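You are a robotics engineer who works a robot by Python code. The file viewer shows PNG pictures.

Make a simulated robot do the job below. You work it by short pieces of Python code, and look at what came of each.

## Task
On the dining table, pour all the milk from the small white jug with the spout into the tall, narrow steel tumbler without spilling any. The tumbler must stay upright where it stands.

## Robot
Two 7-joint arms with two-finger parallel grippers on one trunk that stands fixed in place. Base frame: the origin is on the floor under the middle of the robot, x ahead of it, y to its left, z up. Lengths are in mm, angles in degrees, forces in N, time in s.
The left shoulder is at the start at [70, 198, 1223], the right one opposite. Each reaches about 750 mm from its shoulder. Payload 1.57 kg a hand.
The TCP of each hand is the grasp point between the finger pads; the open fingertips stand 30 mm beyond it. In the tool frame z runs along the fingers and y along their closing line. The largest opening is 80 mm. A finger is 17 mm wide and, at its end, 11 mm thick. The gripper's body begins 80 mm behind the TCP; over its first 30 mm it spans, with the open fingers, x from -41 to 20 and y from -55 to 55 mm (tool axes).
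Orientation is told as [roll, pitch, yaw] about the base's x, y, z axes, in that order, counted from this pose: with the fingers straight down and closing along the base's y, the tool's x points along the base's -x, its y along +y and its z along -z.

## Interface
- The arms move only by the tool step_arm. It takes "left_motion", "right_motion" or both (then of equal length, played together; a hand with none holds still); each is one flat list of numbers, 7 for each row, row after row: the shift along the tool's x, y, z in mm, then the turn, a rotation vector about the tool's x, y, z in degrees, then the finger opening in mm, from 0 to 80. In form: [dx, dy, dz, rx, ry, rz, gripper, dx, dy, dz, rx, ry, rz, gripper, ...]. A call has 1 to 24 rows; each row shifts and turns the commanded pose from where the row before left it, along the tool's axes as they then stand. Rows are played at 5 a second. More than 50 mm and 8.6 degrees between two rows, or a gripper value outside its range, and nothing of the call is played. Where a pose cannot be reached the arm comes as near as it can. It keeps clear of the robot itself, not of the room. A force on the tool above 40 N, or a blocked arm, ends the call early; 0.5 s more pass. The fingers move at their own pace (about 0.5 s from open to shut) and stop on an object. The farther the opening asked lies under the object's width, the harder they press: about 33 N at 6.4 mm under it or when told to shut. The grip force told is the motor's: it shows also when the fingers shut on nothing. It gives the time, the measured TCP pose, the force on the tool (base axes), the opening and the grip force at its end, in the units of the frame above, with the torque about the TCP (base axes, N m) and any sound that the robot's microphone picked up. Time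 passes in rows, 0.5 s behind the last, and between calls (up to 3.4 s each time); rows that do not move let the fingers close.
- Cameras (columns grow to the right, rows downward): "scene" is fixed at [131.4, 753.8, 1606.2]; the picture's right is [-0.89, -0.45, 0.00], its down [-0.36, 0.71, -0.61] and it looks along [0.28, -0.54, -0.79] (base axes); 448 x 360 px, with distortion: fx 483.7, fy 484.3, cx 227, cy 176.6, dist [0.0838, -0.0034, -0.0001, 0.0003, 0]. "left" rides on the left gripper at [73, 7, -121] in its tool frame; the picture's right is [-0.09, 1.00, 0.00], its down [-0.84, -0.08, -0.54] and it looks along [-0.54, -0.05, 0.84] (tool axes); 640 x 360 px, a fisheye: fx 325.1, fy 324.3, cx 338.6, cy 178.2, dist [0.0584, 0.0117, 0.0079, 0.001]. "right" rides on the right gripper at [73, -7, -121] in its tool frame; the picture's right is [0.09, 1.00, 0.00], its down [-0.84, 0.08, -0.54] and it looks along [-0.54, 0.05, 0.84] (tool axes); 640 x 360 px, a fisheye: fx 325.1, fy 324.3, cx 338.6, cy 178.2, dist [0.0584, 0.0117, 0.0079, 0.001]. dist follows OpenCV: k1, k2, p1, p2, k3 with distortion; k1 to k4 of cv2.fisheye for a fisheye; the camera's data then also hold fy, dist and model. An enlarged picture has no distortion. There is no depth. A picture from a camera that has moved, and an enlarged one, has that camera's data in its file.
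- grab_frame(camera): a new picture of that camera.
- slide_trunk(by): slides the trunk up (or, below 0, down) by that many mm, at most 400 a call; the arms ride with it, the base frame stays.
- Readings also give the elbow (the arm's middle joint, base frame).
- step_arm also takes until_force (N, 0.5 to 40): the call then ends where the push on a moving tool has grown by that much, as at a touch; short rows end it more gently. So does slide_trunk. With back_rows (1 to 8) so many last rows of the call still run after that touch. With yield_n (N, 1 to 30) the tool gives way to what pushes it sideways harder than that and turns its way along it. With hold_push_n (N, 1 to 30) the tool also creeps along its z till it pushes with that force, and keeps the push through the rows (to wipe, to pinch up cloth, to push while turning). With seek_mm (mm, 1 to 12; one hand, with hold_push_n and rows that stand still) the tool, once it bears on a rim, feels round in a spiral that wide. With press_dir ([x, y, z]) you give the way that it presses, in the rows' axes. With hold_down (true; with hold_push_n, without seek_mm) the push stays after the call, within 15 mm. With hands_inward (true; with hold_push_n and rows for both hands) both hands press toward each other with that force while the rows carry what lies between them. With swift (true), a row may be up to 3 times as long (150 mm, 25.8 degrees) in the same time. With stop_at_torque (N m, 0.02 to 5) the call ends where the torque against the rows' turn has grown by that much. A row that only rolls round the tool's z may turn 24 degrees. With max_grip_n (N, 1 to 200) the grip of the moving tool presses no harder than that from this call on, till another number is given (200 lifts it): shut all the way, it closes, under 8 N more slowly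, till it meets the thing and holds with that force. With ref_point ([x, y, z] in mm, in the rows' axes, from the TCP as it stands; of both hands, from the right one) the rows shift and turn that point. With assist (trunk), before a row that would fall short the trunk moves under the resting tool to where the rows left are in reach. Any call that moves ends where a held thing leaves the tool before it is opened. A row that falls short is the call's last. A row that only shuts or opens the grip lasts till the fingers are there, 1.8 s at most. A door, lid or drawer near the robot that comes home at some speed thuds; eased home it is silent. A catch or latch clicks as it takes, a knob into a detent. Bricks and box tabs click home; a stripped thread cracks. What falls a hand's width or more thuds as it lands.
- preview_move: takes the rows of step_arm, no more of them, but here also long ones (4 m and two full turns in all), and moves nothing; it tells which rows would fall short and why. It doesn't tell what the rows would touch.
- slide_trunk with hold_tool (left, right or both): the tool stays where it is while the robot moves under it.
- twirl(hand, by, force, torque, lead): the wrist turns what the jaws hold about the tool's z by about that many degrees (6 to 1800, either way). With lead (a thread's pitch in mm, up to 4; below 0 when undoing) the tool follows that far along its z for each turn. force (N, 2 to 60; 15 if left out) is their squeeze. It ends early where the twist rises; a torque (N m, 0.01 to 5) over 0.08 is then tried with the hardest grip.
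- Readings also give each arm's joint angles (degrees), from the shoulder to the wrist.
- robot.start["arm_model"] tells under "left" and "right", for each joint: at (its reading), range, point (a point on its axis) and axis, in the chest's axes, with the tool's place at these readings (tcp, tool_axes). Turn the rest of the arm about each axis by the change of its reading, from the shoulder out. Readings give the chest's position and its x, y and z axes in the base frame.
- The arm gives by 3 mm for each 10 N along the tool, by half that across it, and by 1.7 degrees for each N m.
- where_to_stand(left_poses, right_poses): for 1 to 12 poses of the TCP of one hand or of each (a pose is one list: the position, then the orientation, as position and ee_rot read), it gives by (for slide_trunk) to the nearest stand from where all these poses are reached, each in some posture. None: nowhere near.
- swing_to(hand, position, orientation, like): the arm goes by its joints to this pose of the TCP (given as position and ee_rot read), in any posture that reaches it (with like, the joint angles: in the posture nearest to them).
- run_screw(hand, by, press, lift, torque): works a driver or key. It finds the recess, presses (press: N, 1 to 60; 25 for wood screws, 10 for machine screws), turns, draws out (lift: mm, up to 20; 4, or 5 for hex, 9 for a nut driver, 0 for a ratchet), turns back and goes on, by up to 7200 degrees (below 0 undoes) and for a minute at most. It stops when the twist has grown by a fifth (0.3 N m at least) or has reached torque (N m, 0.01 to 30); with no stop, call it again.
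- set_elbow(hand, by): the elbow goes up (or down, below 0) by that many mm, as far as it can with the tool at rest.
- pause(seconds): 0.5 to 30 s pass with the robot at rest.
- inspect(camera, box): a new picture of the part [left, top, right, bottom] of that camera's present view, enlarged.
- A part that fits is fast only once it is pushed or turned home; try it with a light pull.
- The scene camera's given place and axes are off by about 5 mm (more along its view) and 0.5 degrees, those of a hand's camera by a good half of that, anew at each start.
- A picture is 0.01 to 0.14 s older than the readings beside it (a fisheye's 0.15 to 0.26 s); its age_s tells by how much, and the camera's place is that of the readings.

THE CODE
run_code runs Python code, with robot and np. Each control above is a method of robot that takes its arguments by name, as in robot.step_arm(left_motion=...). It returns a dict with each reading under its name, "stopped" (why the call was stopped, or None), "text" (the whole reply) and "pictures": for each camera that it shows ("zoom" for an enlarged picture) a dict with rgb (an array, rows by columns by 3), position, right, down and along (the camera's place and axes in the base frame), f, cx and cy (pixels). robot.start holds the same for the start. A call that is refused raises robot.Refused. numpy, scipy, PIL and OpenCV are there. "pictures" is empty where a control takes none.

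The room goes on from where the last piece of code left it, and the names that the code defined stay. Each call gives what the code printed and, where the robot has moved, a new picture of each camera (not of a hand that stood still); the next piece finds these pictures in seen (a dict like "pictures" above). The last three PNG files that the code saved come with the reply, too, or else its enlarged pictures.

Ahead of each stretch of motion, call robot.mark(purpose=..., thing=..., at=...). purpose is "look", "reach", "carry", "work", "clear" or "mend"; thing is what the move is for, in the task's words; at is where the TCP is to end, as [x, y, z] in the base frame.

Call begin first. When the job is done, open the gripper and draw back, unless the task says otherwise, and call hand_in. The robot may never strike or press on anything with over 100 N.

Request:
begin()

```text
The code runs in /workdir/runs/start0.
time: 0.0
left_position: [302.4, 369.7, 1254.7]
left_ee_rot: [0.0, 0.0, 0.0]
left_wrist_force: [0.3, 1.0, 0.0]
left_ft_torque: [-0.02, 0.01, 0.02]
left_finger_gap: 79.9
left_gripper_force: 0.0
left_joint angles: [28.6, 113.4, 11.6, 114.6, 129.8, -115.3, 30.3]
left_elbow: [42.3, 426.0, 1325.9]
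right_position: [386.7, 52.0, 1190.0]
right_ee_rot: [-0.1, 0.1, 0.0]
right_wrist_force: [0.0, 0.3, -0.2]
right_ft_torque: [0.01, 0.02, -0.02]
right_finger_gap: 79.8
right_gripper_force: 0.0
right_joint angles: [111.6, 9.4, -83.9, 71.8, -72.2, 105.3, -114.0]
right_elbow: [300.7, -212.7, 1320.6]
trunk travel left (down, up): [-797.0, 143.0]
chest position: [2.8, 3.0, 1223.3]
chest axes: [[1.0, 0.0, -0.002], [0.0, 1.0, -0.0014], [0.002, 0.0014, 1.0]]
at 0 s; pictures: scene, right, left
```

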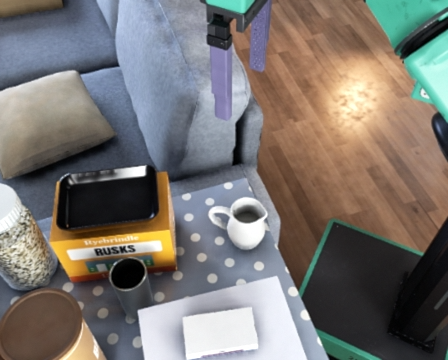

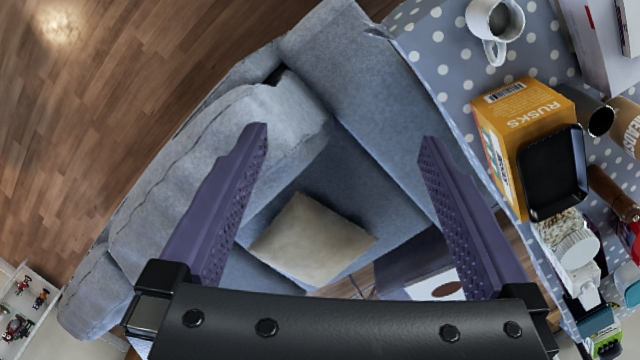

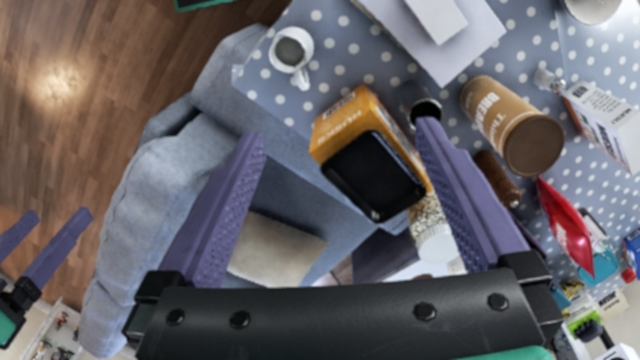

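```python
import cv2, json
from PIL import Image
s=robot.start
print(s.keys())
for k,p in s['pictures'].items():
    print(k,{kk:(v if kk!='rgb' else v.shape) for kk,v in p.items()})
print(json.dumps(s['arm_model']))
def save(p,name,scale=1):
    im=Image.fromarray(p['rgb'] if isinstance(p,dict) else p)
    if scale!=1: im=im.resize((int(im.width*scale),int(im.height*scale)),Image.LANCZOS)
    im.save(name)
z1=robot.inspect(camera='scene',box=[195,180,285,260])['pictures']['zoom']
z2=robot.inspect(camera='scene',box=[85,245,175,330])['pictures']['zoom']
print({kk:(v if kk!='rgb' else v.shape) for kk,v in z1.items()})
save(z1,'z1.png');save(z2,'z2.png');save(s['pictures']['scene'],'sc.png',2.5)
```

```text
dict_keys(['stopped', 'text', 'time', 'left_position', 'left_ee_rot', 'left_wrist_force', 'left_ft_torque', 'left_finger_gap', 'left_gripper_force', 'left_joint angles', 'left_elbow', 'right_position', 'right_ee_rot', 'right_wrist_force', 'right_ft_torque', 'right_finger_gap', 'right_gripper_force', 'right_joint angles', 'right_elbow', 'trunk travel left (down, up)', 'chest position', 'chest axes', 'pictures', 'arm_model'])
scene {'position': array([ 131.4,  753.8, 1606.2]), 'right': array([-0.8912, -0.4536,  0.    ]), 'down': array([-0.359 ,  0.7054, -0.6112]), 'along': array([ 0.2772, -0.5447, -0.7915]), 'f': 483.7, 'cx': 227.0, 'cy': 176.6, 'fy': 484.3, 'dist': array([ 0.0838, -0.0034, -0.0001,  0.0003,  0.    ]), 'model': 'radial', 'age_s': 0.031, 'rgb': (360, 448, 3)}
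right {'position': array([ 313.2,   44.6, 1312.7]), 'right': array([-0.0936,  0.9956,  0.    ]), 'down': array([0.8371, 0.0786, 0.5415]), 'along': array([ 0.539 ,  0.0507, -0.8408]), 'f': 325.1, 'cx': 338.6, 'cy': 178.2, 'fy': 324.3, 'dist': array([0.0584, 0.0117, 0.0079, 0.001 ]), 'model': 'fisheye', 'age_s': 0.167, 'rgb': (360, 640, 3)}
left {'position': array([ 228.6,  376.4, 1376.5]), 'right': array([ 9.190e-02,  9.958e-01, -2.000e-04]), 'down': array([ 0.8378, -0.0772,  0.5405]), 'along': array([ 0.5382, -0.0499, -0.8413]), 'f': 325.1, 'cx': 338.6, 'cy': 178.2, 'fy': 324.3, 'dist': array([0.0584, 0.0117, 0.0079, 0.001 ]), 'model': 'fisheye', 'age_s': 0.225, 'rgb': (360, 640, 3)}
{"left": {"at": [28.6, 113.39, 11.6, 114.65, 129.84, -115.31, 30.26], "range": [[-66.0, 170.0], [-23.0, 147.0], [-147.0, 147.0], [2.0, 144.0], [-164.0, 164.0], [-115.0, 115.0], [-172.0, 172.0]], "point": [[67.5, 131.9, 0.6], [67.5, 196.7, 0.7], [53.2, 265.4, 26.9], [41.3, 423.6, 105.6], [116.6, 404.3, 160.9], [296.7, 365.5, 244.3], [296.9, 365.6, 189.3]], "axis": [[0.0, -1.0, -0.0014], [0.877, -0.0007, 0.4804], [0.1907, -0.9174, -0.3494], [0.6082, 0.3898, -0.6914], [-0.7798, 0.4559, -0.429], [-0.5033, -0.8641, -0.0034], [-0.0032, -0.0021, 1.0]], "slides": [false, false, false, false, false, false, false], "tcp": [297.3, 365.9, 34.3], "tool_axes": [[-1.0, -0.0007, -0.0032], [-0.0007, 1.0, 0.0021], [0.0032, 0.0021, -1.0]]}, "right": {"at": [111.62, 9.36, -83.85, 71.79, -72.19, 105.31, -113.99], "range": [[-66.0, 170.0], [-23.0, 147.0], [-147.0, 147.0], [2.0, 144.0], [-164.0, 164.0], [-115.0, 115.0], [-172.0, 172.0]], "point": [[67.5, -135.2, 0.3], [67.5, -200.0, 0.2], [136.2, -212.3, 27.5], [299.6, -213.5, 95.9], [358.5, -146.0, 128.5], [382.0, 48.2, 180.1], [382.1, 48.3, 125.1]], "axis": [[0.0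, -1.0, -0.0014], [0.3704, 0.0013, -0.9289], [0.9165, -0.1631, 0.3652], [-0.3844, -0.1069, 0.9169], [0.3913, 0.8807, 0.2668], [-0.9136, 0.4066, -0.002], [0.003, 0.0018, -1.0]], "slides": [false, false, false, false, false, false, false], "tcp": [382.6, 48.5, -29.9], "tool_axes": [[-1.0, -0.0001, -0.003], [-0.0001, 1.0, 0.0018], [0.003, 0.0018, -1.0]]}}
{'position': array([ 131.4,  753.8, 1606.2]), 'right': array([-0.8912, -0.4536,  0.    ]), 'down': array([-0.359 ,  0.7054, -0.6112]), 'along': array([ 0.2772, -0.5447, -0.7915]), 'f': 2175.3, 'cx': 165.4, 'cy': -15.5, 'age_s': 0.031, 'rgb': (358, 448, 3)}
at 0 s; pictures: z1.png, z2.png, sc.png
```

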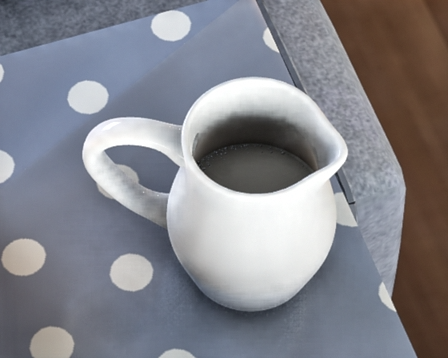

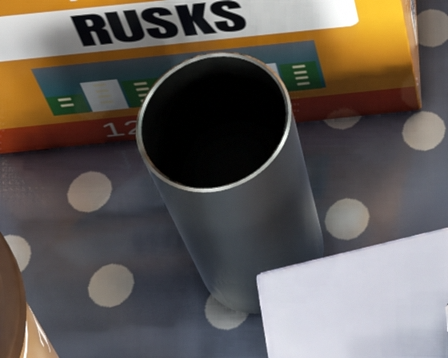

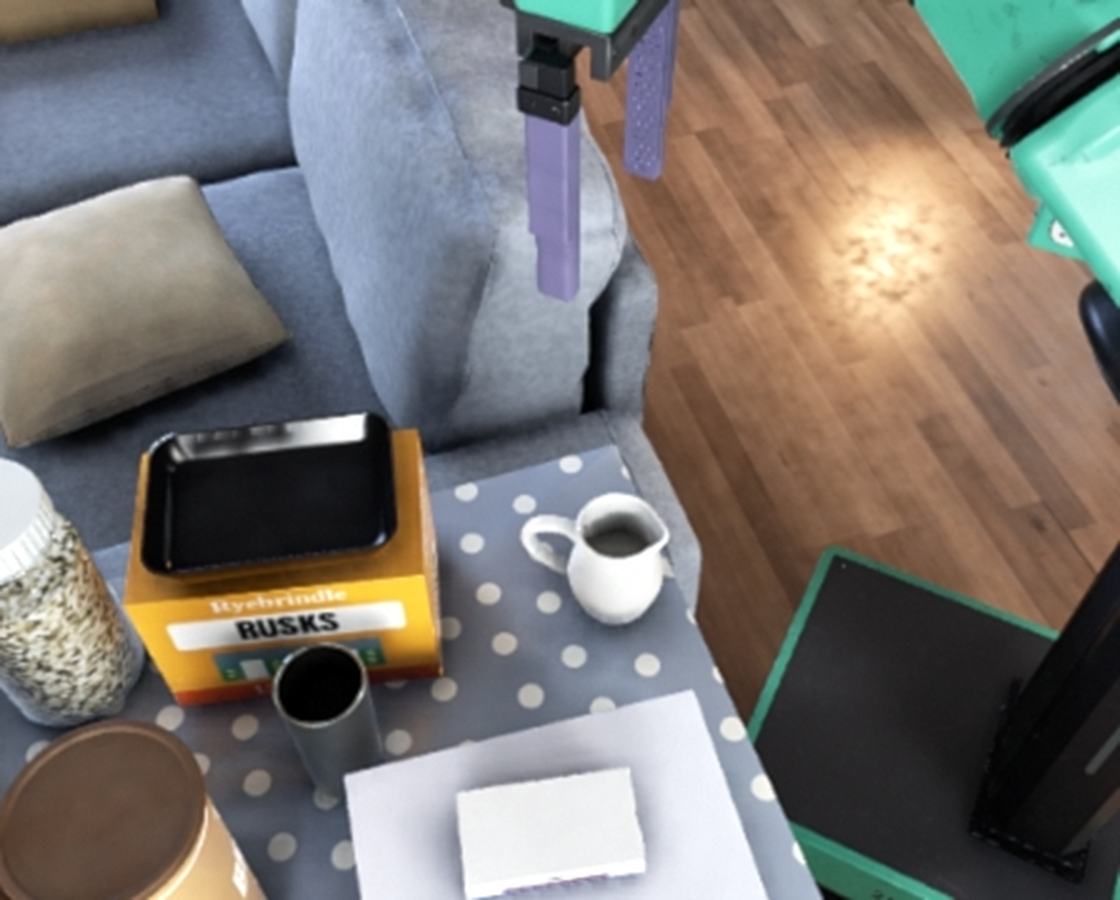

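```python
z3=robot.inspect(camera='left',box=[250,15,330,100])['pictures']['zoom']
z4=robot.inspect(camera='right',box=[455,0,535,75])['pictures']['zoom']
z5=robot.inspect(camera='left',box=[385,65,465,145])['pictures']['zoom']
z6=robot.inspect(camera='right',box=[550,75,630,150])['pictures']['zoom']
for z in (z3,z4,z5,z6): print({kk:(v if kk!='rgb' else v.shape) for kk,v in z.items()})
def hcat(ps,scale=1):
    ims=[p['rgb'] if isinstance(p,dict) else p for p in ps]
    H=max(i.shape[0] for i in ims)
    return np.hstack([np.pad(i,((0,H-i.shape[0]),(0,0),(0,0))) for i in ims])
save(hcat([z3,z4]),'a.png');save(hcat([z5,z6]),'b.png')
save(np.vstack([s['pictures']['left']['rgb'],s['pictures']['right']['rgb']]),'c.png',2)
```

```text
{'position': array([ 228.6,  376.4, 1376.5]), 'right': array([ 9.190e-02,  9.958e-01, -2.000e-04]), 'down': array([ 0.8378, -0.0772,  0.5405]), 'along': array([ 0.5382, -0.0499, -0.8413]), 'f': 2082.1, 'cx': 659.4, 'cy': 1150.5, 'age_s': 0.225, 'rgb': (640, 640, 3)}
{'position': array([ 313.2,   44.6, 1312.7]), 'right': array([-0.0936,  0.9956,  0.    ]), 'down': array([0.8371, 0.0786, 0.5415]), 'along': array([ 0.539 ,  0.0507, -0.8408]), 'f': 1804.1, 'cx': -689.4, 'cy': 1230.6, 'age_s': 0.167, 'rgb': (640, 640, 3)}
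{'position': array([ 228.6,  376.4, 1376.5]), 'right': array([ 9.190e-02,  9.958e-01, -2.000e-04]), 'down': array([ 0.8378, -0.0772,  0.5405]), 'along': array([ 0.5382, -0.0499, -0.8413]), 'f': 2317.9, 'cx': -333.6, 'cy': 876.5, 'age_s': 0.225, 'rgb': (640, 640, 3)}
{'position': array([ 313.2,   44.6, 1312.7]), 'right': array([-0.0936,  0.9956,  0.    ]), 'down': array([0.8371, 0.0786, 0.5415]), 'along': array([ 0.539 ,  0.0507, -0.8408]), 'f': 1435.4, 'cx': -1057.6, 'cy': 691.8, 'age_s': 0.167, 'rgb': (640, 640, 3)}
at 0 s; pictures: a.png, b.png, c.png
```

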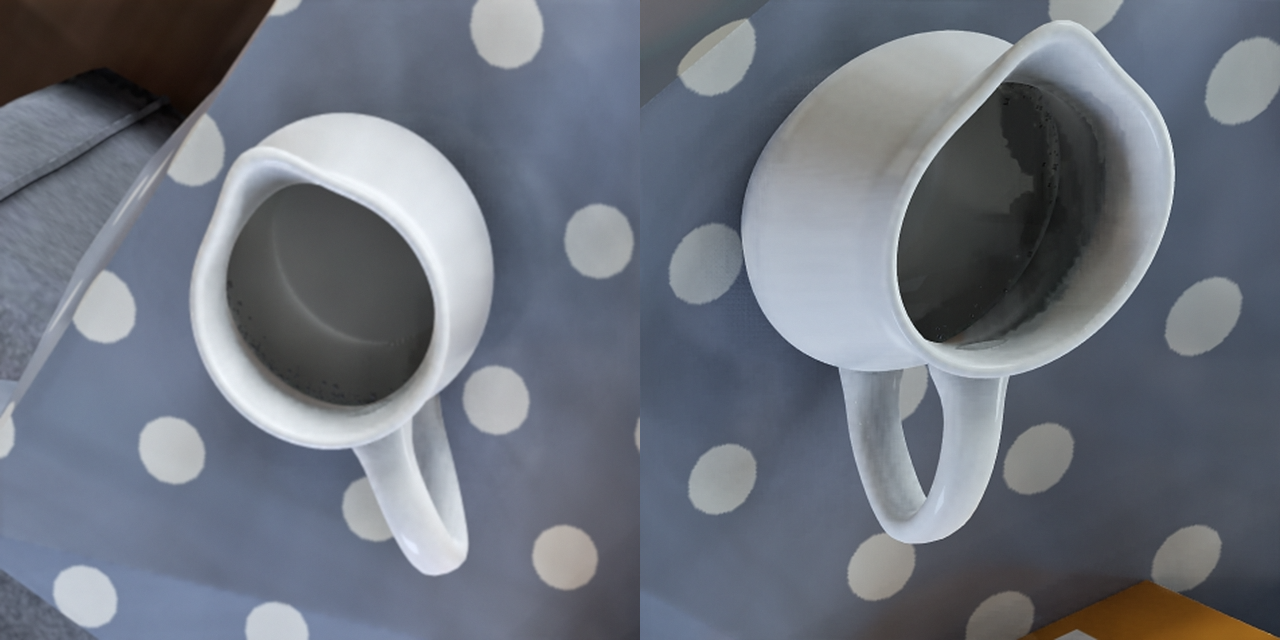

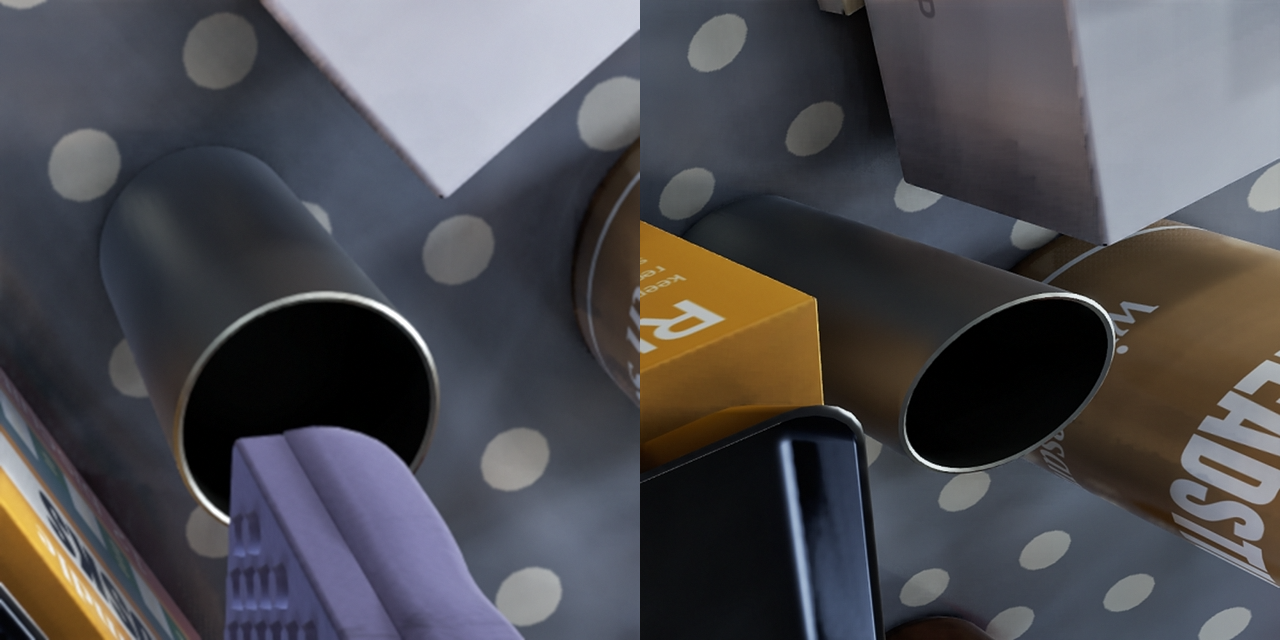

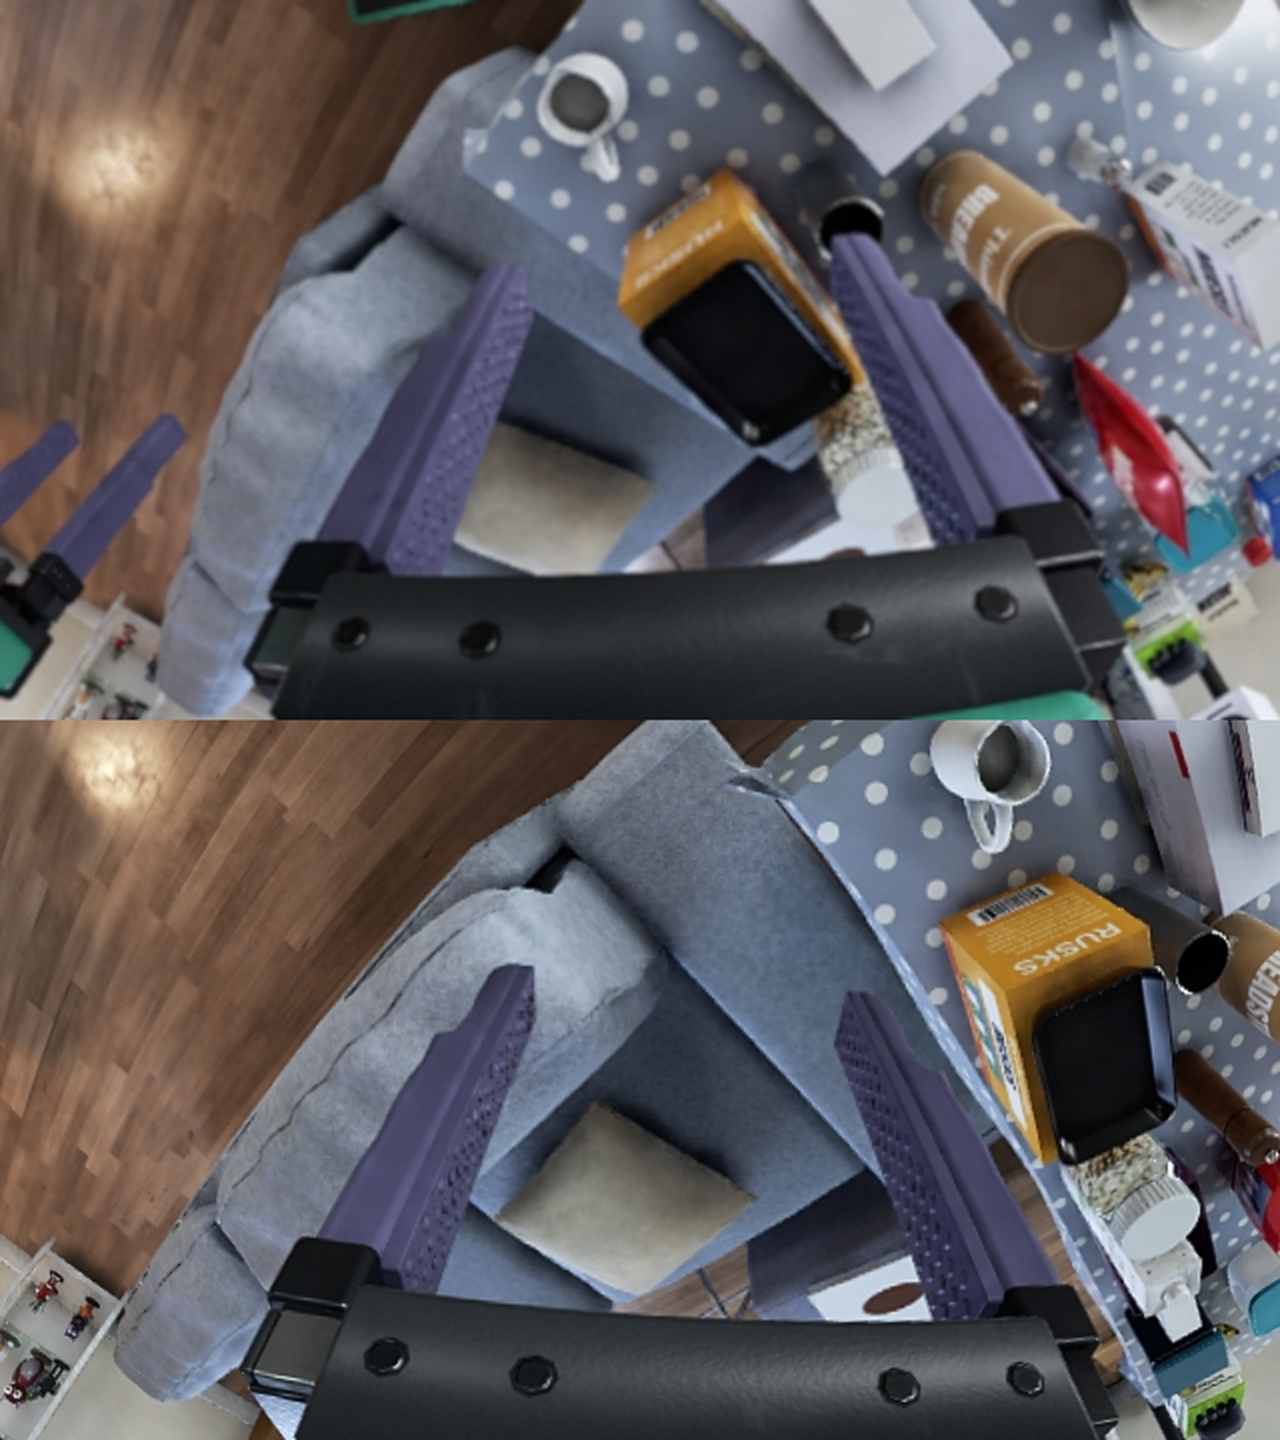

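```python
from scipy.optimize import least_squares
from scipy.spatial.transform import Rotation as Rot
np.set_printoptions(precision=2,suppress=True,linewidth=160)
def Kmat(p): return np.array([[p['f'],0,p['cx']],[0,p.get('fy',p['f']),p['cy']],[0,0,1.]])
def ray(p,u,v):
    pt=np.array([[[u,v]]],float)
    m=p.get('model')
    if m=='fisheye': x,y=cv2.fisheye.undistortPoints(pt,Kmat(p),np.array(p['dist'],float))[0,0]
    elif m=='radial': x,y=cv2.undistortPoints(pt,Kmat(p),np.array(p['dist'],float))[0,0]
    else: x,y=(u-p['cx'])/p['f'],(v-p['cy'])/p['f']
    d=x*np.array(p['right'])+y*np.array(p['down'])+np.array(p['along'])
    return np.array(p['position'],float),d/np.linalg.norm(d)
def proj(p,P):
    P=np.atleast_2d(np.array(P,float))-p['position']
    c=np.stack([P@p['right'],P@p['down'],P@p['along']],1)
    m=p.get('model')
    if m=='fisheye': return cv2.fisheye.projectPoints(c[None],np.zeros(3),np.zeros(3),Kmat(p),np.array(p['dist'],float))[0][0]
    if m=='radial': return cv2.projectPoints(c,np.zeros(3),np.zeros(3),Kmat(p),np.array(p['dist'],float))[0][:,0]
    return np.stack([c[:,0]/c[:,2]*p['f']+p['cx'],c[:,1]/c[:,2]*p['f']+p['cy']],1)
def tri(obs):
    A=np.zeros((3,3));b=np.zeros(3);R=[ray(*o) for o in obs]
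    for o,d in R:
        M=np.eye(3)-np.outer(d,d);A+=M;b+=M@o
    P=np.linalg.solve(A,b)
    return P,np.array([np.linalg.norm(np.cross(P-o,d)) for o,d in R])
def onz(p,u,v,z):
    o,d=ray(p,u,v);return o+d*(z-o[2])/d[2]
S,L,Rr=[s['pictures'][k] for k in('scene','left','right')]
print('spout',tri([(z1,345,153),(z3,250,150),(z4,1065-640,20)]))
print('white box corner',tri([(z2,257,274),(z5,445,197),(z6,1107-640,244)]))
print('tumbler centre',tri([(z2,215,122),(z5,310,412),(z6,1008-640,381)]))
print('jug rim centre',tri([(z1,255,135),(z3,320,310),(z4,1032-640,210)]))
print('handle',tri([(z1,92,145),(z3,440,560),(z4,925-640,530)]))
print('table corner',tri([(S,616/2.5,446/2.5),(L,468/2,168/2),(Rr,770/2,(790-720)/2)]))
for z in (740,750,760,770):
    print(z,onz(z1,87,97,z),onz(z1,171,25,z),onz(z1,131,272,z),onz(z3,171,450,z),onz(z3,104,305,z),onz(z3,497,399,z),onz(z3,565,557,z),onz(z4,722-640,479,z),onz(z4,1038-640,458,z))
```

```text
spout (array([285.38, 278.65, 853.38]), array([4.17, 1.64, 2.91]))
white box corner (array([398.22, 540.16, 850.62]), array([3.17, 2.18, 3.38]))
tumbler centre (array([435.35, 504.88, 881.04]), array([3.26, 2.12, 2.87]))
jug rim centre (array([321.11, 287.49, 852.42]), array([5.34, 1.18, 4.24]))
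handle (array([391.62, 304.57, 821.98]), array([3.47, 2.44, 2.2 ]))
table corner (array([390.46, 136.22, 726.47]), array([6.96, 4.82, 7.3 ]))
740 [437.37 236.18 740.  ] [420.78 179.05 740.  ] [373.55 312.6  740.  ] [374.66 216.19 740.  ] [332.69 205.88 740.  ] [369.02 315.16 740.  ] [417.38 329.69 740.  ] [393.88 282.86 740.  ] [379.45 374.08 740.  ]
750 [433.84 242.16 750.  ] [417.43 185.69 750.  ] [370.75 317.69 750.  ] [372.37 218.71 750.  ] [331.06 208.55 750.  ] [366.82 316.13 750.  ] [414.42 330.43 750.  ] [392.48 278.7  750.  ] [378.3  368.32 750.  ]
760 [430.31 248.13 760.  ] [414.09 192.32 760.  ] [367.96 322.79 760.  ] [370.07 221.23 760.  ] [329.42 211.23 760.  ] [364.61 317.09 760.  ] [411.45 331.16 760.  ] [391.07 274.54 760.  ] [377.14 362.57 760.  ]
770 [426.78 254.11 770.  ] [410.75 198.96 770.  ] [365.16 327.88 770.  ] [367.78 223.74 770.  ] [327.79 213.91 770.  ] [362.4  318.05 770.  ] [408.49 331.89 770.  ] [389.66 270.38 770.  ] [375.98 356.82 770.  ]
at 0 s; pictures: none, as the robot has not moved
```

```python
def ortho(p,z,x0=100,x1=750,y0=100,y1=850,res=1.0):
    # image: up = +x, left = +y
    xs=np.arange(x1,x0,-res);ys=np.arange(y1,y0,-res)
    X,Y=np.meshgrid(xs,ys,indexing='ij')
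    P=np.stack([X.ravel(),Y.ravel(),np.full(X.size,z)],1)
    uv=proj(p,P).astype(np.float32)
    im=cv2.remap(p['rgb'],uv[:,0].reshape(X.shape),uv[:,1].reshape(X.shape),cv2.INTER_CUBIC)
    im=np.ascontiguousarray(im)
    return im
def grid(im,x0=100,x1=750,y0=100,y1=850,res=1.0,step=100):
    im=im.copy()
    for x in range(int(np.ceil(x0/step)*step),int(x1)+1,step):
        r=int((x1-x)/res);cv2.line(im,(0,r),(im.shape[1],r),(255,255,0),1);cv2.putText(im,f'x{x}',(2,r-2),0,.45,(255,0,0),1)
    for y in range(int(np.ceil(y0/step)*step),int(y1)+1,step):
        c=int((y1-y)/res);cv2.line(im,(c,0),(c,im.shape[0]),(255,255,0),1);cv2.putText(im,f'y{y}',(c+2,12),0,.45,(255,0,0),1)
    return im
Lz=robot.inspect(camera='left',box=[220,0,600,215])['pictures']['zoom']
Rz=robot.inspect(camera='right',box=[380,0,640,240])['pictures']['zoom']
Sz=robot.inspect(camera='scene',box=[0,150,330,360])['pictures']['zoom']
print(Lz['rgb'].shape,Rz['rgb'].shape,Sz['rgb'].shape)
save(hcat([grid(ortho(Lz,750)),grid(ortho(S,750))]),'a.png');save(hcat([Lz,Rz]),'b.png');save(grid(ortho(Rz,750)),'c.png')
```

```text
(640, 640, 3) (640, 640, 3) (358, 448, 3)
at 0 s; pictures: a.png, b.png, c.png
```

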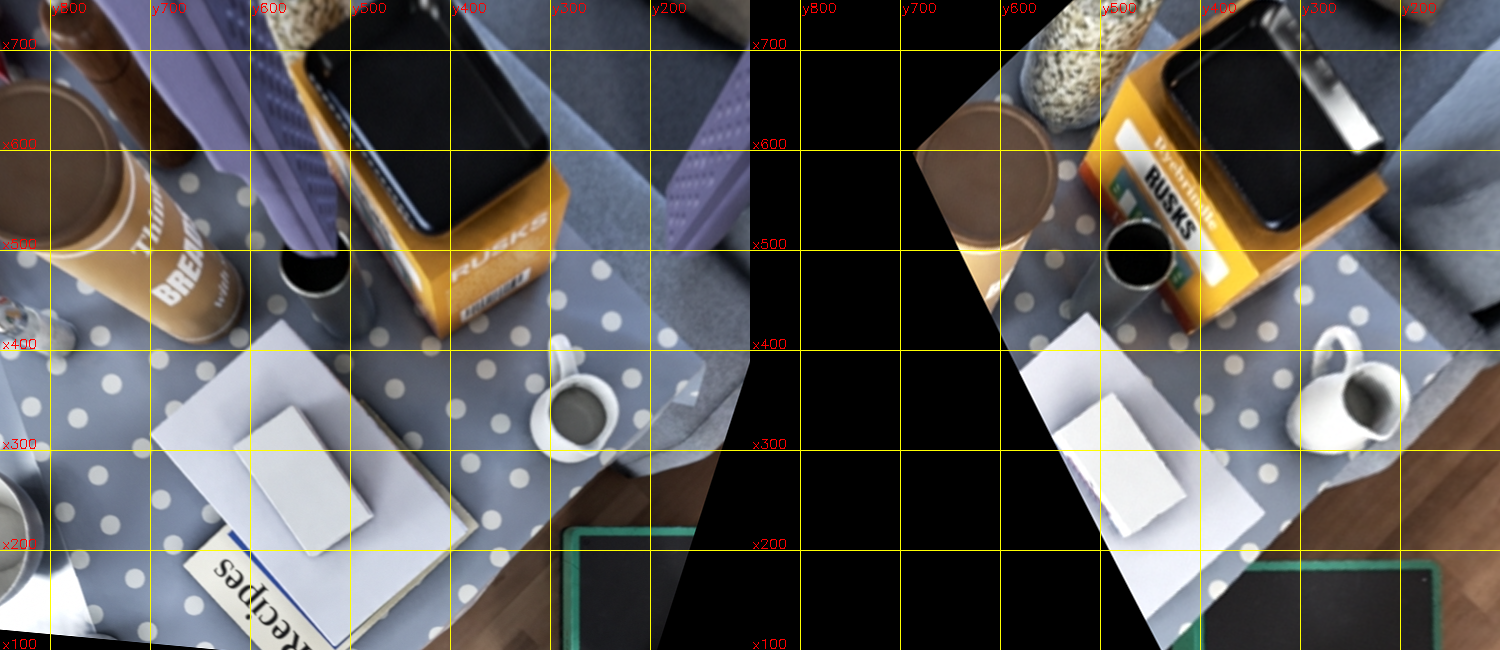

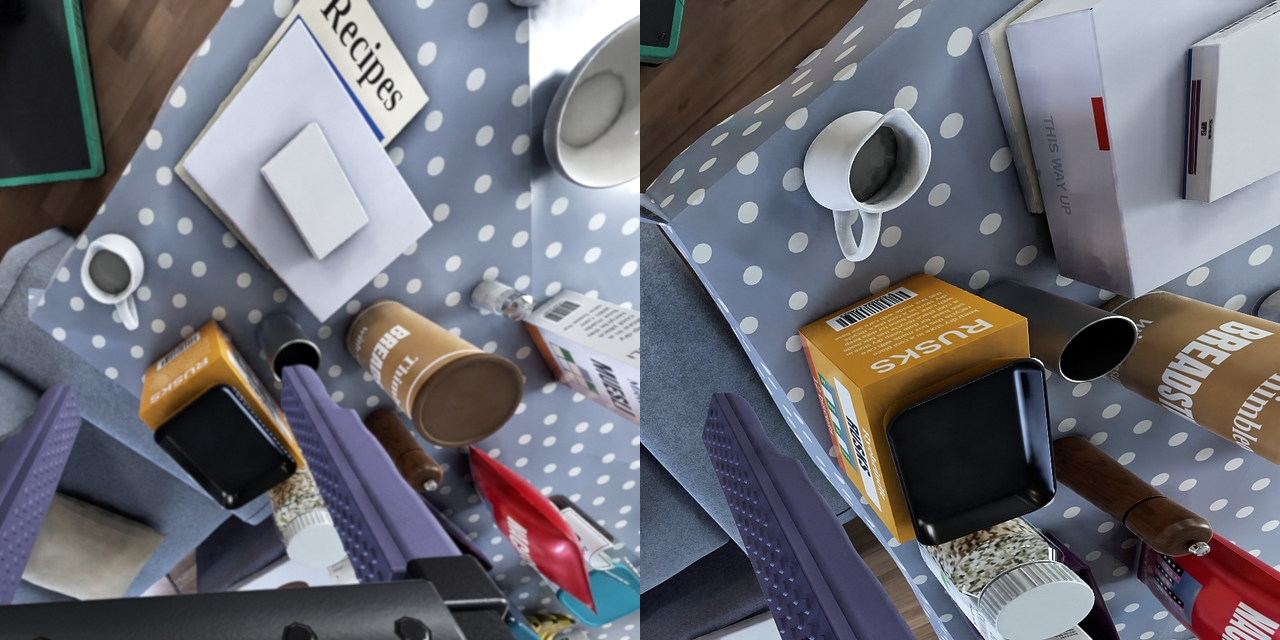

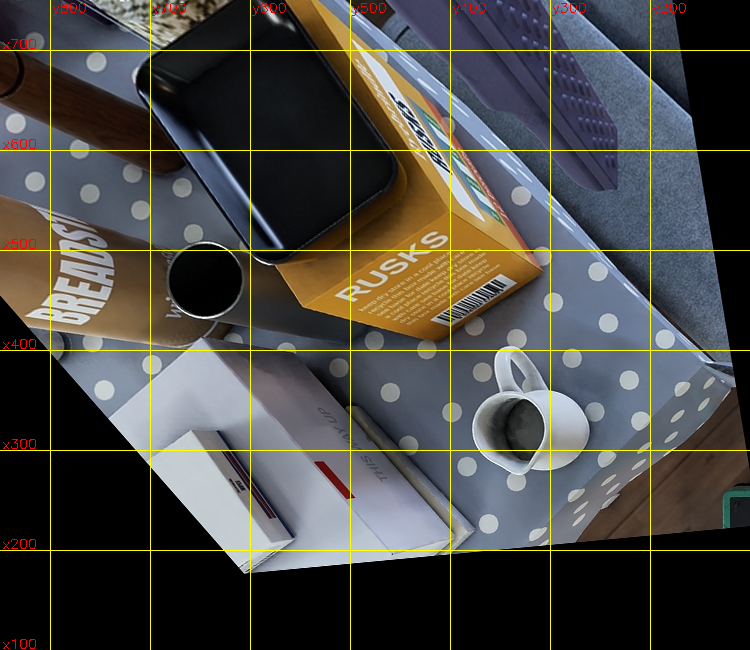

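```python
def zoom(cam,box): return robot.inspect(camera=cam,box=[int(b) for b in box])['pictures']['zoom']
def zoom_at(cam,p,P,half):
    u,v=proj(p,P)[0];H,W=p['rgb'].shape[:2]
    b=[max(0,u-half),max(0,v-half),min(W,u+half),min(H,v+half)]
    return zoom(cam,b)
from scipy import ndimage as ndi
def dots(p,z=750,x0=150,x1=700,y0=130,y1=750,res=0.5,show=False):
    im=ortho(p,z,x0,x1,y0,y1,res).astype(np.float32)
    g=im[...,0]+im[...,1]
    g=cv2.GaussianBlur(g,(0,0),1.0)
    k=cv2.getStructuringElement(cv2.MORPH_ELLIPSE,(61,61))
    bg=cv2.morphologyEx(g,cv2.MORPH_OPEN,k)
    t=(g-bg)/(bg+30)
    mx=cv2.dilate(t,np.ones((15,15)))
    m=(t>0.5*mx)&(t>0.1)
    lab,n=ndi.label(m);out=[]
    for i,sl in enumerate(ndi.find_objects(lab)):
        r,c=np.nonzero(lab[sl]==i+1)
        a=len(r)*res*res
        if a<240 or a>420: continue
        ev=np.linalg.eigvalsh(np.cov(np.stack([r,c])))
        if ev[0]/ev[1]<0.85 or abs(4*np.pi*np.sqrt(ev[0]*ev[1])/len(r)-1)>0.02: continue
        P=np.array([x1-(r.mean()+sl[0].start)*res,y1-(c.mean()+sl[1].start)*res,z])
        out.append(P)
    return np.array(out).reshape(-1,3)
views={'S':[zoom('scene',[165,165,305,290]),zoom('scene',[50,255,200,360]),zoom('scene',[220,250,340,360])],
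       'L':[zoom('left',[225,0,375,135]),zoom('left',[330,0,480,150]),zoom('left',[400,60,520,180])],
       'R':[zoom('right',[385,0,520,130]),zoom('right',[470,0,600,110]),zoom('right',[540,70,640,200])]}
D={k:np.vstack([dots(p) for p in v]) for k,v in views.items()}
for k in D: print(k,len(D[k]))
allp=[]
for k in D:
    for P in D[k]:
        for cl in allp:
            if np.linalg.norm(cl[0][1]-P)<18: cl.append((k,P));break
        else: allp.append([(k,P)])
cl3=[c for c in allp if len({k for k,_ in c})>1]
for c in cl3: print([(k,P[:2].round(1).tolist()) for k,P in c])
```

```text
S 17
L 27
R 18
[('S', [454.5, 296.6]), ('L', [450.4, 293.7]), ('R', [448.2, 297.2])]
[('S', [433.9, 241.9]), ('L', [429.4, 239.1]), ('R', [427.6, 242.2])]
[('S', [418.2, 332.7]), ('L', [414.4, 330.3])]
[('S', [417.7, 185.8]), ('L', [412.8, 183.1]), ('R', [411.5, 185.5])]
[('S', [385.0, 366.5]), ('L', [381.5, 364.5]), ('L', [381.5, 364.5]), ('R', [378.3, 368.3]), ('R', [378.4, 368.3])]
[('S', [370.9, 317.6]), ('L', [367.1, 315.9])]
[('S', [345.1, 396.4]), ('L', [341.8, 394.8]), ('L', [342.0, 394.9]), ('R', [338.3, 398.5])]
[('S', [330.8, 351.5]), ('S', [330.7, 351.7]), ('L', [327.2, 350.1])]
[('S', [276.3, 332.1]), ('S', [276.2, 332.3]), ('L', [272.5, 331.4])]
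[('S', [447.7, 576.2]), ('L', [446.2, 573.8]), ('L', [446.3, 573.8])]
[('S', [416.0, 473.8]), ('L', [413.6, 471.6]), ('R', [409.8, 476.2]), ('R', [409.8, 476.2])]
[('L', [372.3, 218.8]), ('R', [370.5, 221.5])]
[('L', [287.8, 380.2]), ('L', [287.8, 380.2]), ('R', [284.0, 383.5])]
[('L', [568.1, 661.9]), ('L', [568.1, 661.8]), ('R', [562.9, 668.3])]
[('L', [387.2, 506.9]), ('L', [387.2, 506.8]), ('R', [382.9, 511.7]), ('R', [382.8, 511.7])]
[('L', [362.1, 455.9]), ('R', [358.1, 460.3])]
[('L', [391.6, 692.1]), ('R', [385.8, 698.6])]
at 0 s; pictures: 017_zoom.png, 018_zoom.png, 019_zoom.png
```

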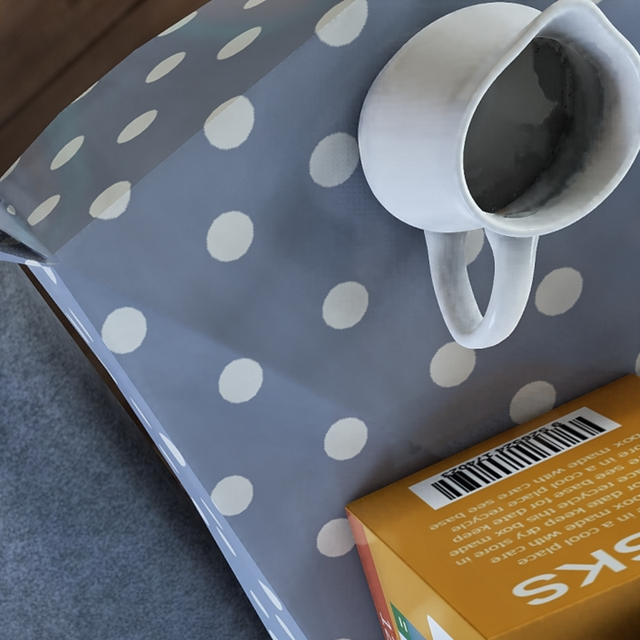

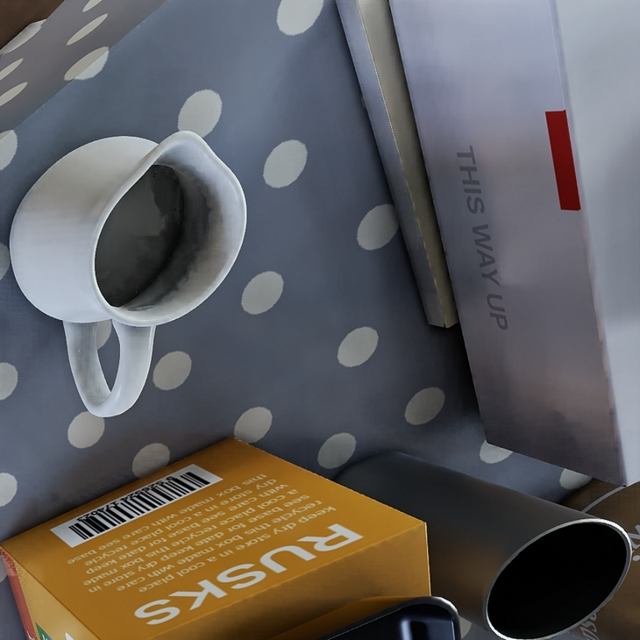

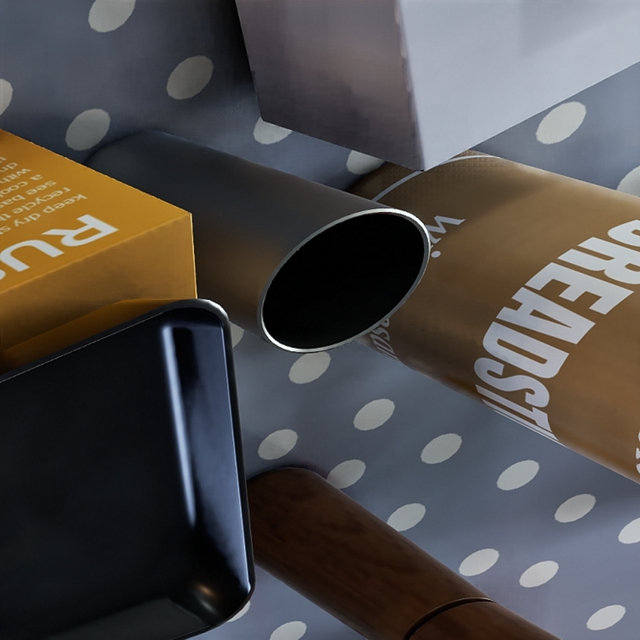

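```python
zs_f=zoom('scene',[190,30,290,130])
zs_r=zoom('scene',[40,155,200,290])
zs_b=zoom('scene',[0,270,120,360])
zs_w=zoom('scene',[130,260,310,360])
zl_r=zoom('left',[295,75,445,225])
zl_b=zoom('left',[450,65,575,190])
zl_w=zoom('left',[340,0,520,100])
zr_r=zoom('right',[460,65,620,230])
save(np.vstack([hcat([zs_f,zs_r]),hcat([zs_b,zs_w])]),'a.png',1.5)
save(hcat([zl_r,zl_b]),'b.png');save(hcat([zl_w,zr_r]),'c.png')
```

```text
at 0 s; pictures: a.png, b.png, c.png
```

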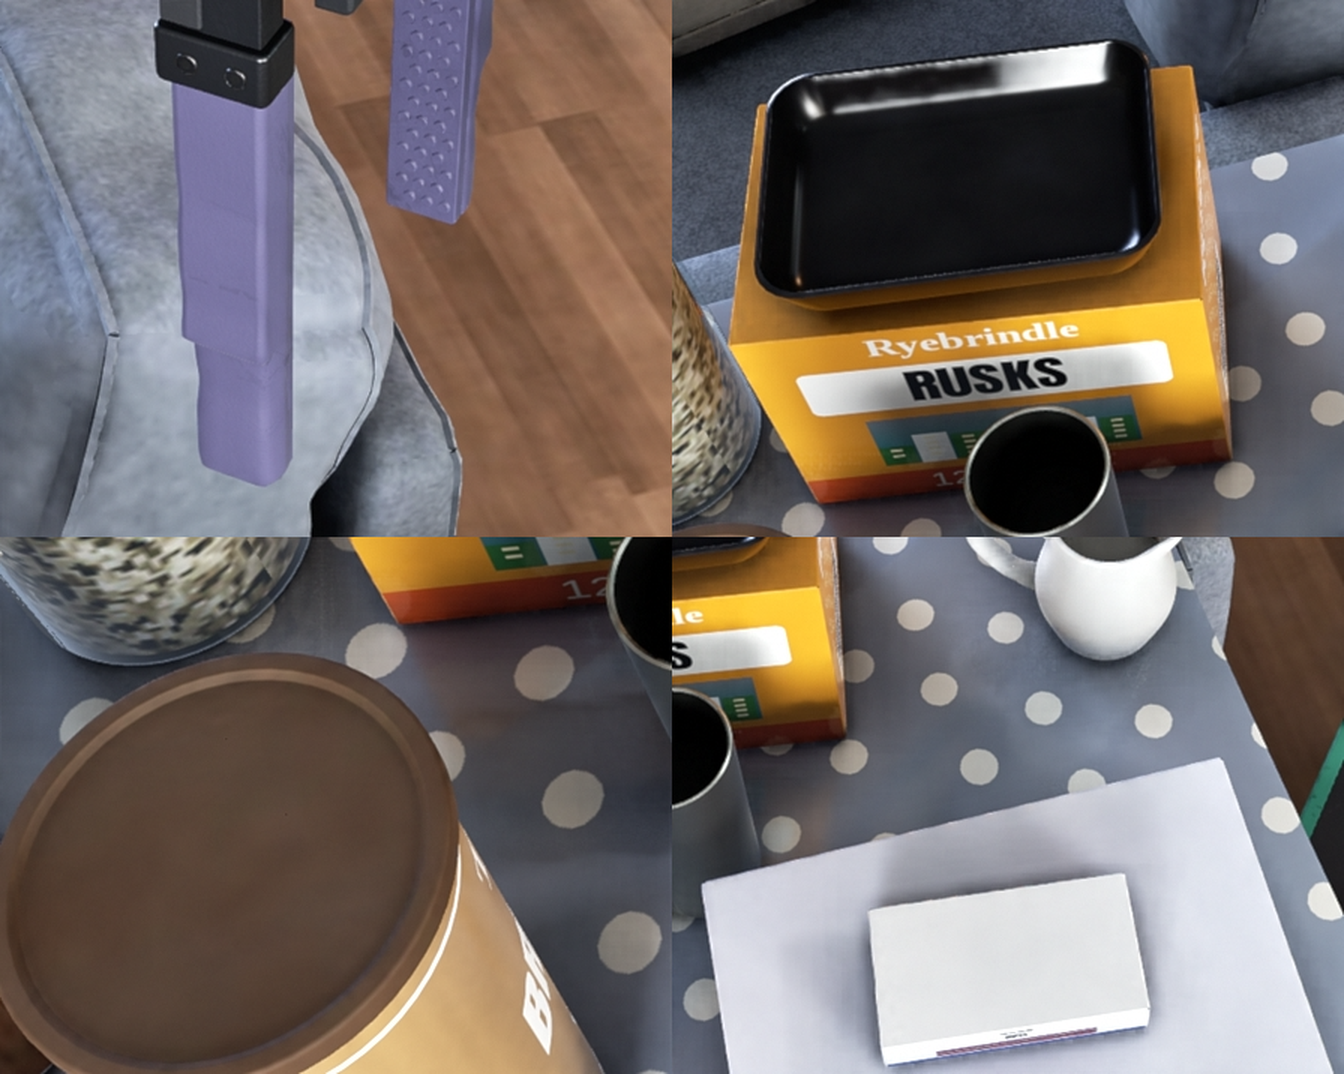

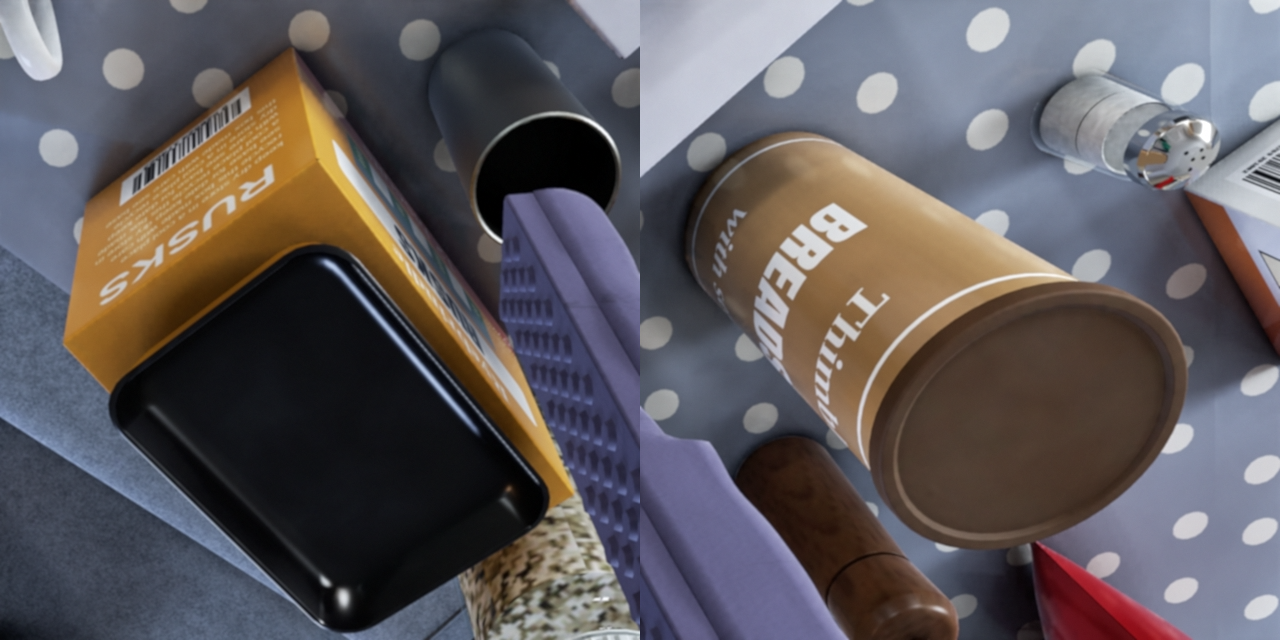

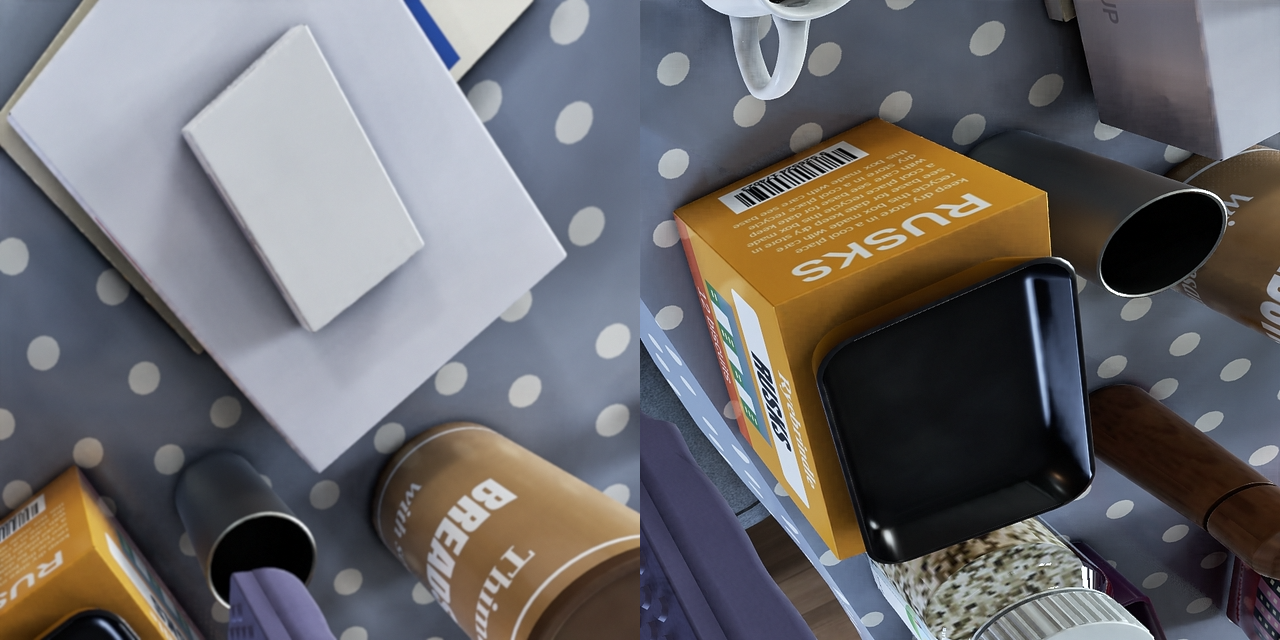

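```python
base={'S':S,'L':L,'R':Rr}
def camkey(p):
    for k,b in base.items():
        if np.linalg.norm(p['position']-b['position'])<0.5: return k
def adj(p,x):
    q=dict(p);R=Rot.from_rotvec(np.radians(x[3:])).as_matrix()
    q['position']=p['position']+x[:3]
    for k in('right','down','along'): q[k]=R@p[k]
    return q
ties={
'wb1':[(z2,257,274),(z5,445,197),(z6,1107-640,244)],
'rtop1':[(zs_r,(1199-672)/1.5,299/1.5),(zl_r,319,160),(zr_r,1047-640,193)],
'rtop2':[(zs_r,(1191-672)/1.5,66/1.5),(zl_r,64,342),(zr_r,774-640,306)],
'rtop3':[(zs_r,(730-672)/1.5,344/1.5),(zl_r,574,494)],
'rbot1':[(zs_r,(1231-672)/1.5,459/1.5),(zl_r,292,47),(zr_r,875-640,118)],
'rtop4':[(zs_r,(758-672)/1.5,106/1.5),(zr_r,836-640,559)],
'wb2':[(zs_w,(1222-672)/1.5,(759-537)/1.5),(zl_w,9,117)],
'sb1':[(zs_w,(869-672)/1.5,(911-537)/1.5),(zl_w,315,332)],
'sb2':[(zs_w,(1125-672)/1.5,(874-537)/1.5),(zl_w,184,129)],
}
obs=[]
for c in cl3:
    o=[]
    for k in 'SLR':
        Ps=[P for kk,P in c if kk==k]
        if Ps:
            d=np.mean(Ps,0)-base[k]['position'];o.append((k,d/np.linalg.norm(d)))
    obs.append(o)
nd=len(obs)
for n,t in ties.items(): obs.append([(camkey(p),ray(p,u,v)[1]) for p,u,v in t])
def tri_r(R):
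    A=np.zeros((3,3));b=np.zeros(3)
    for o,d in R:
        M=np.eye(3)-np.outer(d,d);A+=M;b+=M@o
    return np.linalg.solve(A,b)
P0=np.array([tri_r([(base[k]['position'],d) for k,d in o]) for o in obs])
# finger of left hand in the scene camera: inner face lower edge of the -y finger
lp=np.array(s['left_position'])
fing=[(lp+[0,-40,-30],ray(zs_f,421/1.5,214/1.5)[1])]
def res(x):
    C={k:x[6*i:6*i+6] for i,k in enumerate('SLR')};zt=x[18];P=x[19:].reshape(-1,3);r=[]
    RR={k:Rot.from_rotvec(np.radians(C[k][3:])).as_matrix() for k in C}
    for j,o in enumerate(obs):
        for k,d in o:
            r+=list(np.cross(P[j]-base[k]['position']-C[k][:3],RR[k]@d)/(0.15 if j<nd else 0.5))
        if j<nd: r.append((P[j,2]-zt)/0.1)
    for Pf,d in fing: r+=list(np.cross(Pf-S['position']-C['S'][:3],RR['S']@d)/1.5)
    r+=list(C['S'][:3]/4)+list(C['S'][3:]/0.35)
    for k in 'LR': r+=list(C[k][:3]/2)+list(C[k][3:]/0.2)
    return np.array(r)
sol=least_squares(res,np.r_[np.zeros(18),750,P0.ravel()])
print(sol.cost,sol.x[:18].reshape(3,6),sol.x[18])
CC={k:sol.x[6*i:6*i+6] for i,k in enumerate('SLR')}
for n,P in zip(ties,sol.x[19:].reshape(-1,3)[nd:]): print(n,P)
def A(p): return adj(p,CC[camkey(p)])
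print(proj(zs_f,fing[0][0])*1.5,proj(A(zs_f),fing[0][0])*1.5)
def T(o): return tri([(A(p),u,v) for p,u,v in o])
print('spout',T([(z1,345,153),(z3,250,150),(z4,1065-640,20)]))
print('tumbler centre',T([(z2,215,122),(z5,310,412),(z6,1008-640,381)]))
print('can top',T([(zs_b,222/1.5,(873-537)/1.5),(zl_b,1030-640,420)]))
print('tray',T([(zs_r,(1150-672)/1.5,245/1.5),(zl_r,320,245),(zr_r,1070-640,262)]))
```

```text
13.296098117394454 [[-3.07 -0.07 -2.55 -0.27 -0.14 -0.28]
 [ 0.4  -0.65  1.58 -0.14  0.04  0.27]
 [-0.68  0.18 -0.88 -0.16 -0.26 -0.21]] 754.3965743646803
wb1 [398.12 536.99 850.91]
rtop1 [411.19 410.3  901.31]
rtop2 [480.24 303.23 901.02]
rtop3 [574.16 517.31 902.37]
rbot1 [410.71 409.42 753.65]
rtop4 [646.55 410.67 898.23]
wb2 [220.98 380.96 849.52]
sb1 [321.81 522.2  872.6 ]
sb2 [233.46 457.97 868.79]
[[446.45 212.7 ]] [[424.04 213.96]]
spout (array([285.17, 275.95, 854.2 ]), array([0.56, 0.51, 0.28]))
tumbler centre (array([435.02, 501.71, 881.64]), array([0.45, 0.36, 0.23]))
can top (array([448.99, 650.09, 986.88]), array([0.31, 0.31]))
tray (array([432.37, 409.78, 931.47]), array([2.02, 2.32, 1.88]))
at 0 s; pictures: none, as the robot has not moved
```

```python
def og(p,z,c,h=60,res=0.25,step=20):
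    b=(c[0]-h,c[0]+h,c[1]-h,c[1]+h)
    return grid(ortho(p,z,*b,res),*b,res,step)
save(hcat([og(A(p),881.6,(435,500),50,0.25) for p in (z2,z5,z6)]),'a.png')
save(hcat([og(A(p),854,(335,285),65,0.25) for p in (z1,z3,z4)]),'b.png')
z1b=zoom('scene',[203,192,275,255]);save(z1b,'c.png',2.5)
```

```text
at 0 s; pictures: a.png, b.png, c.png
```

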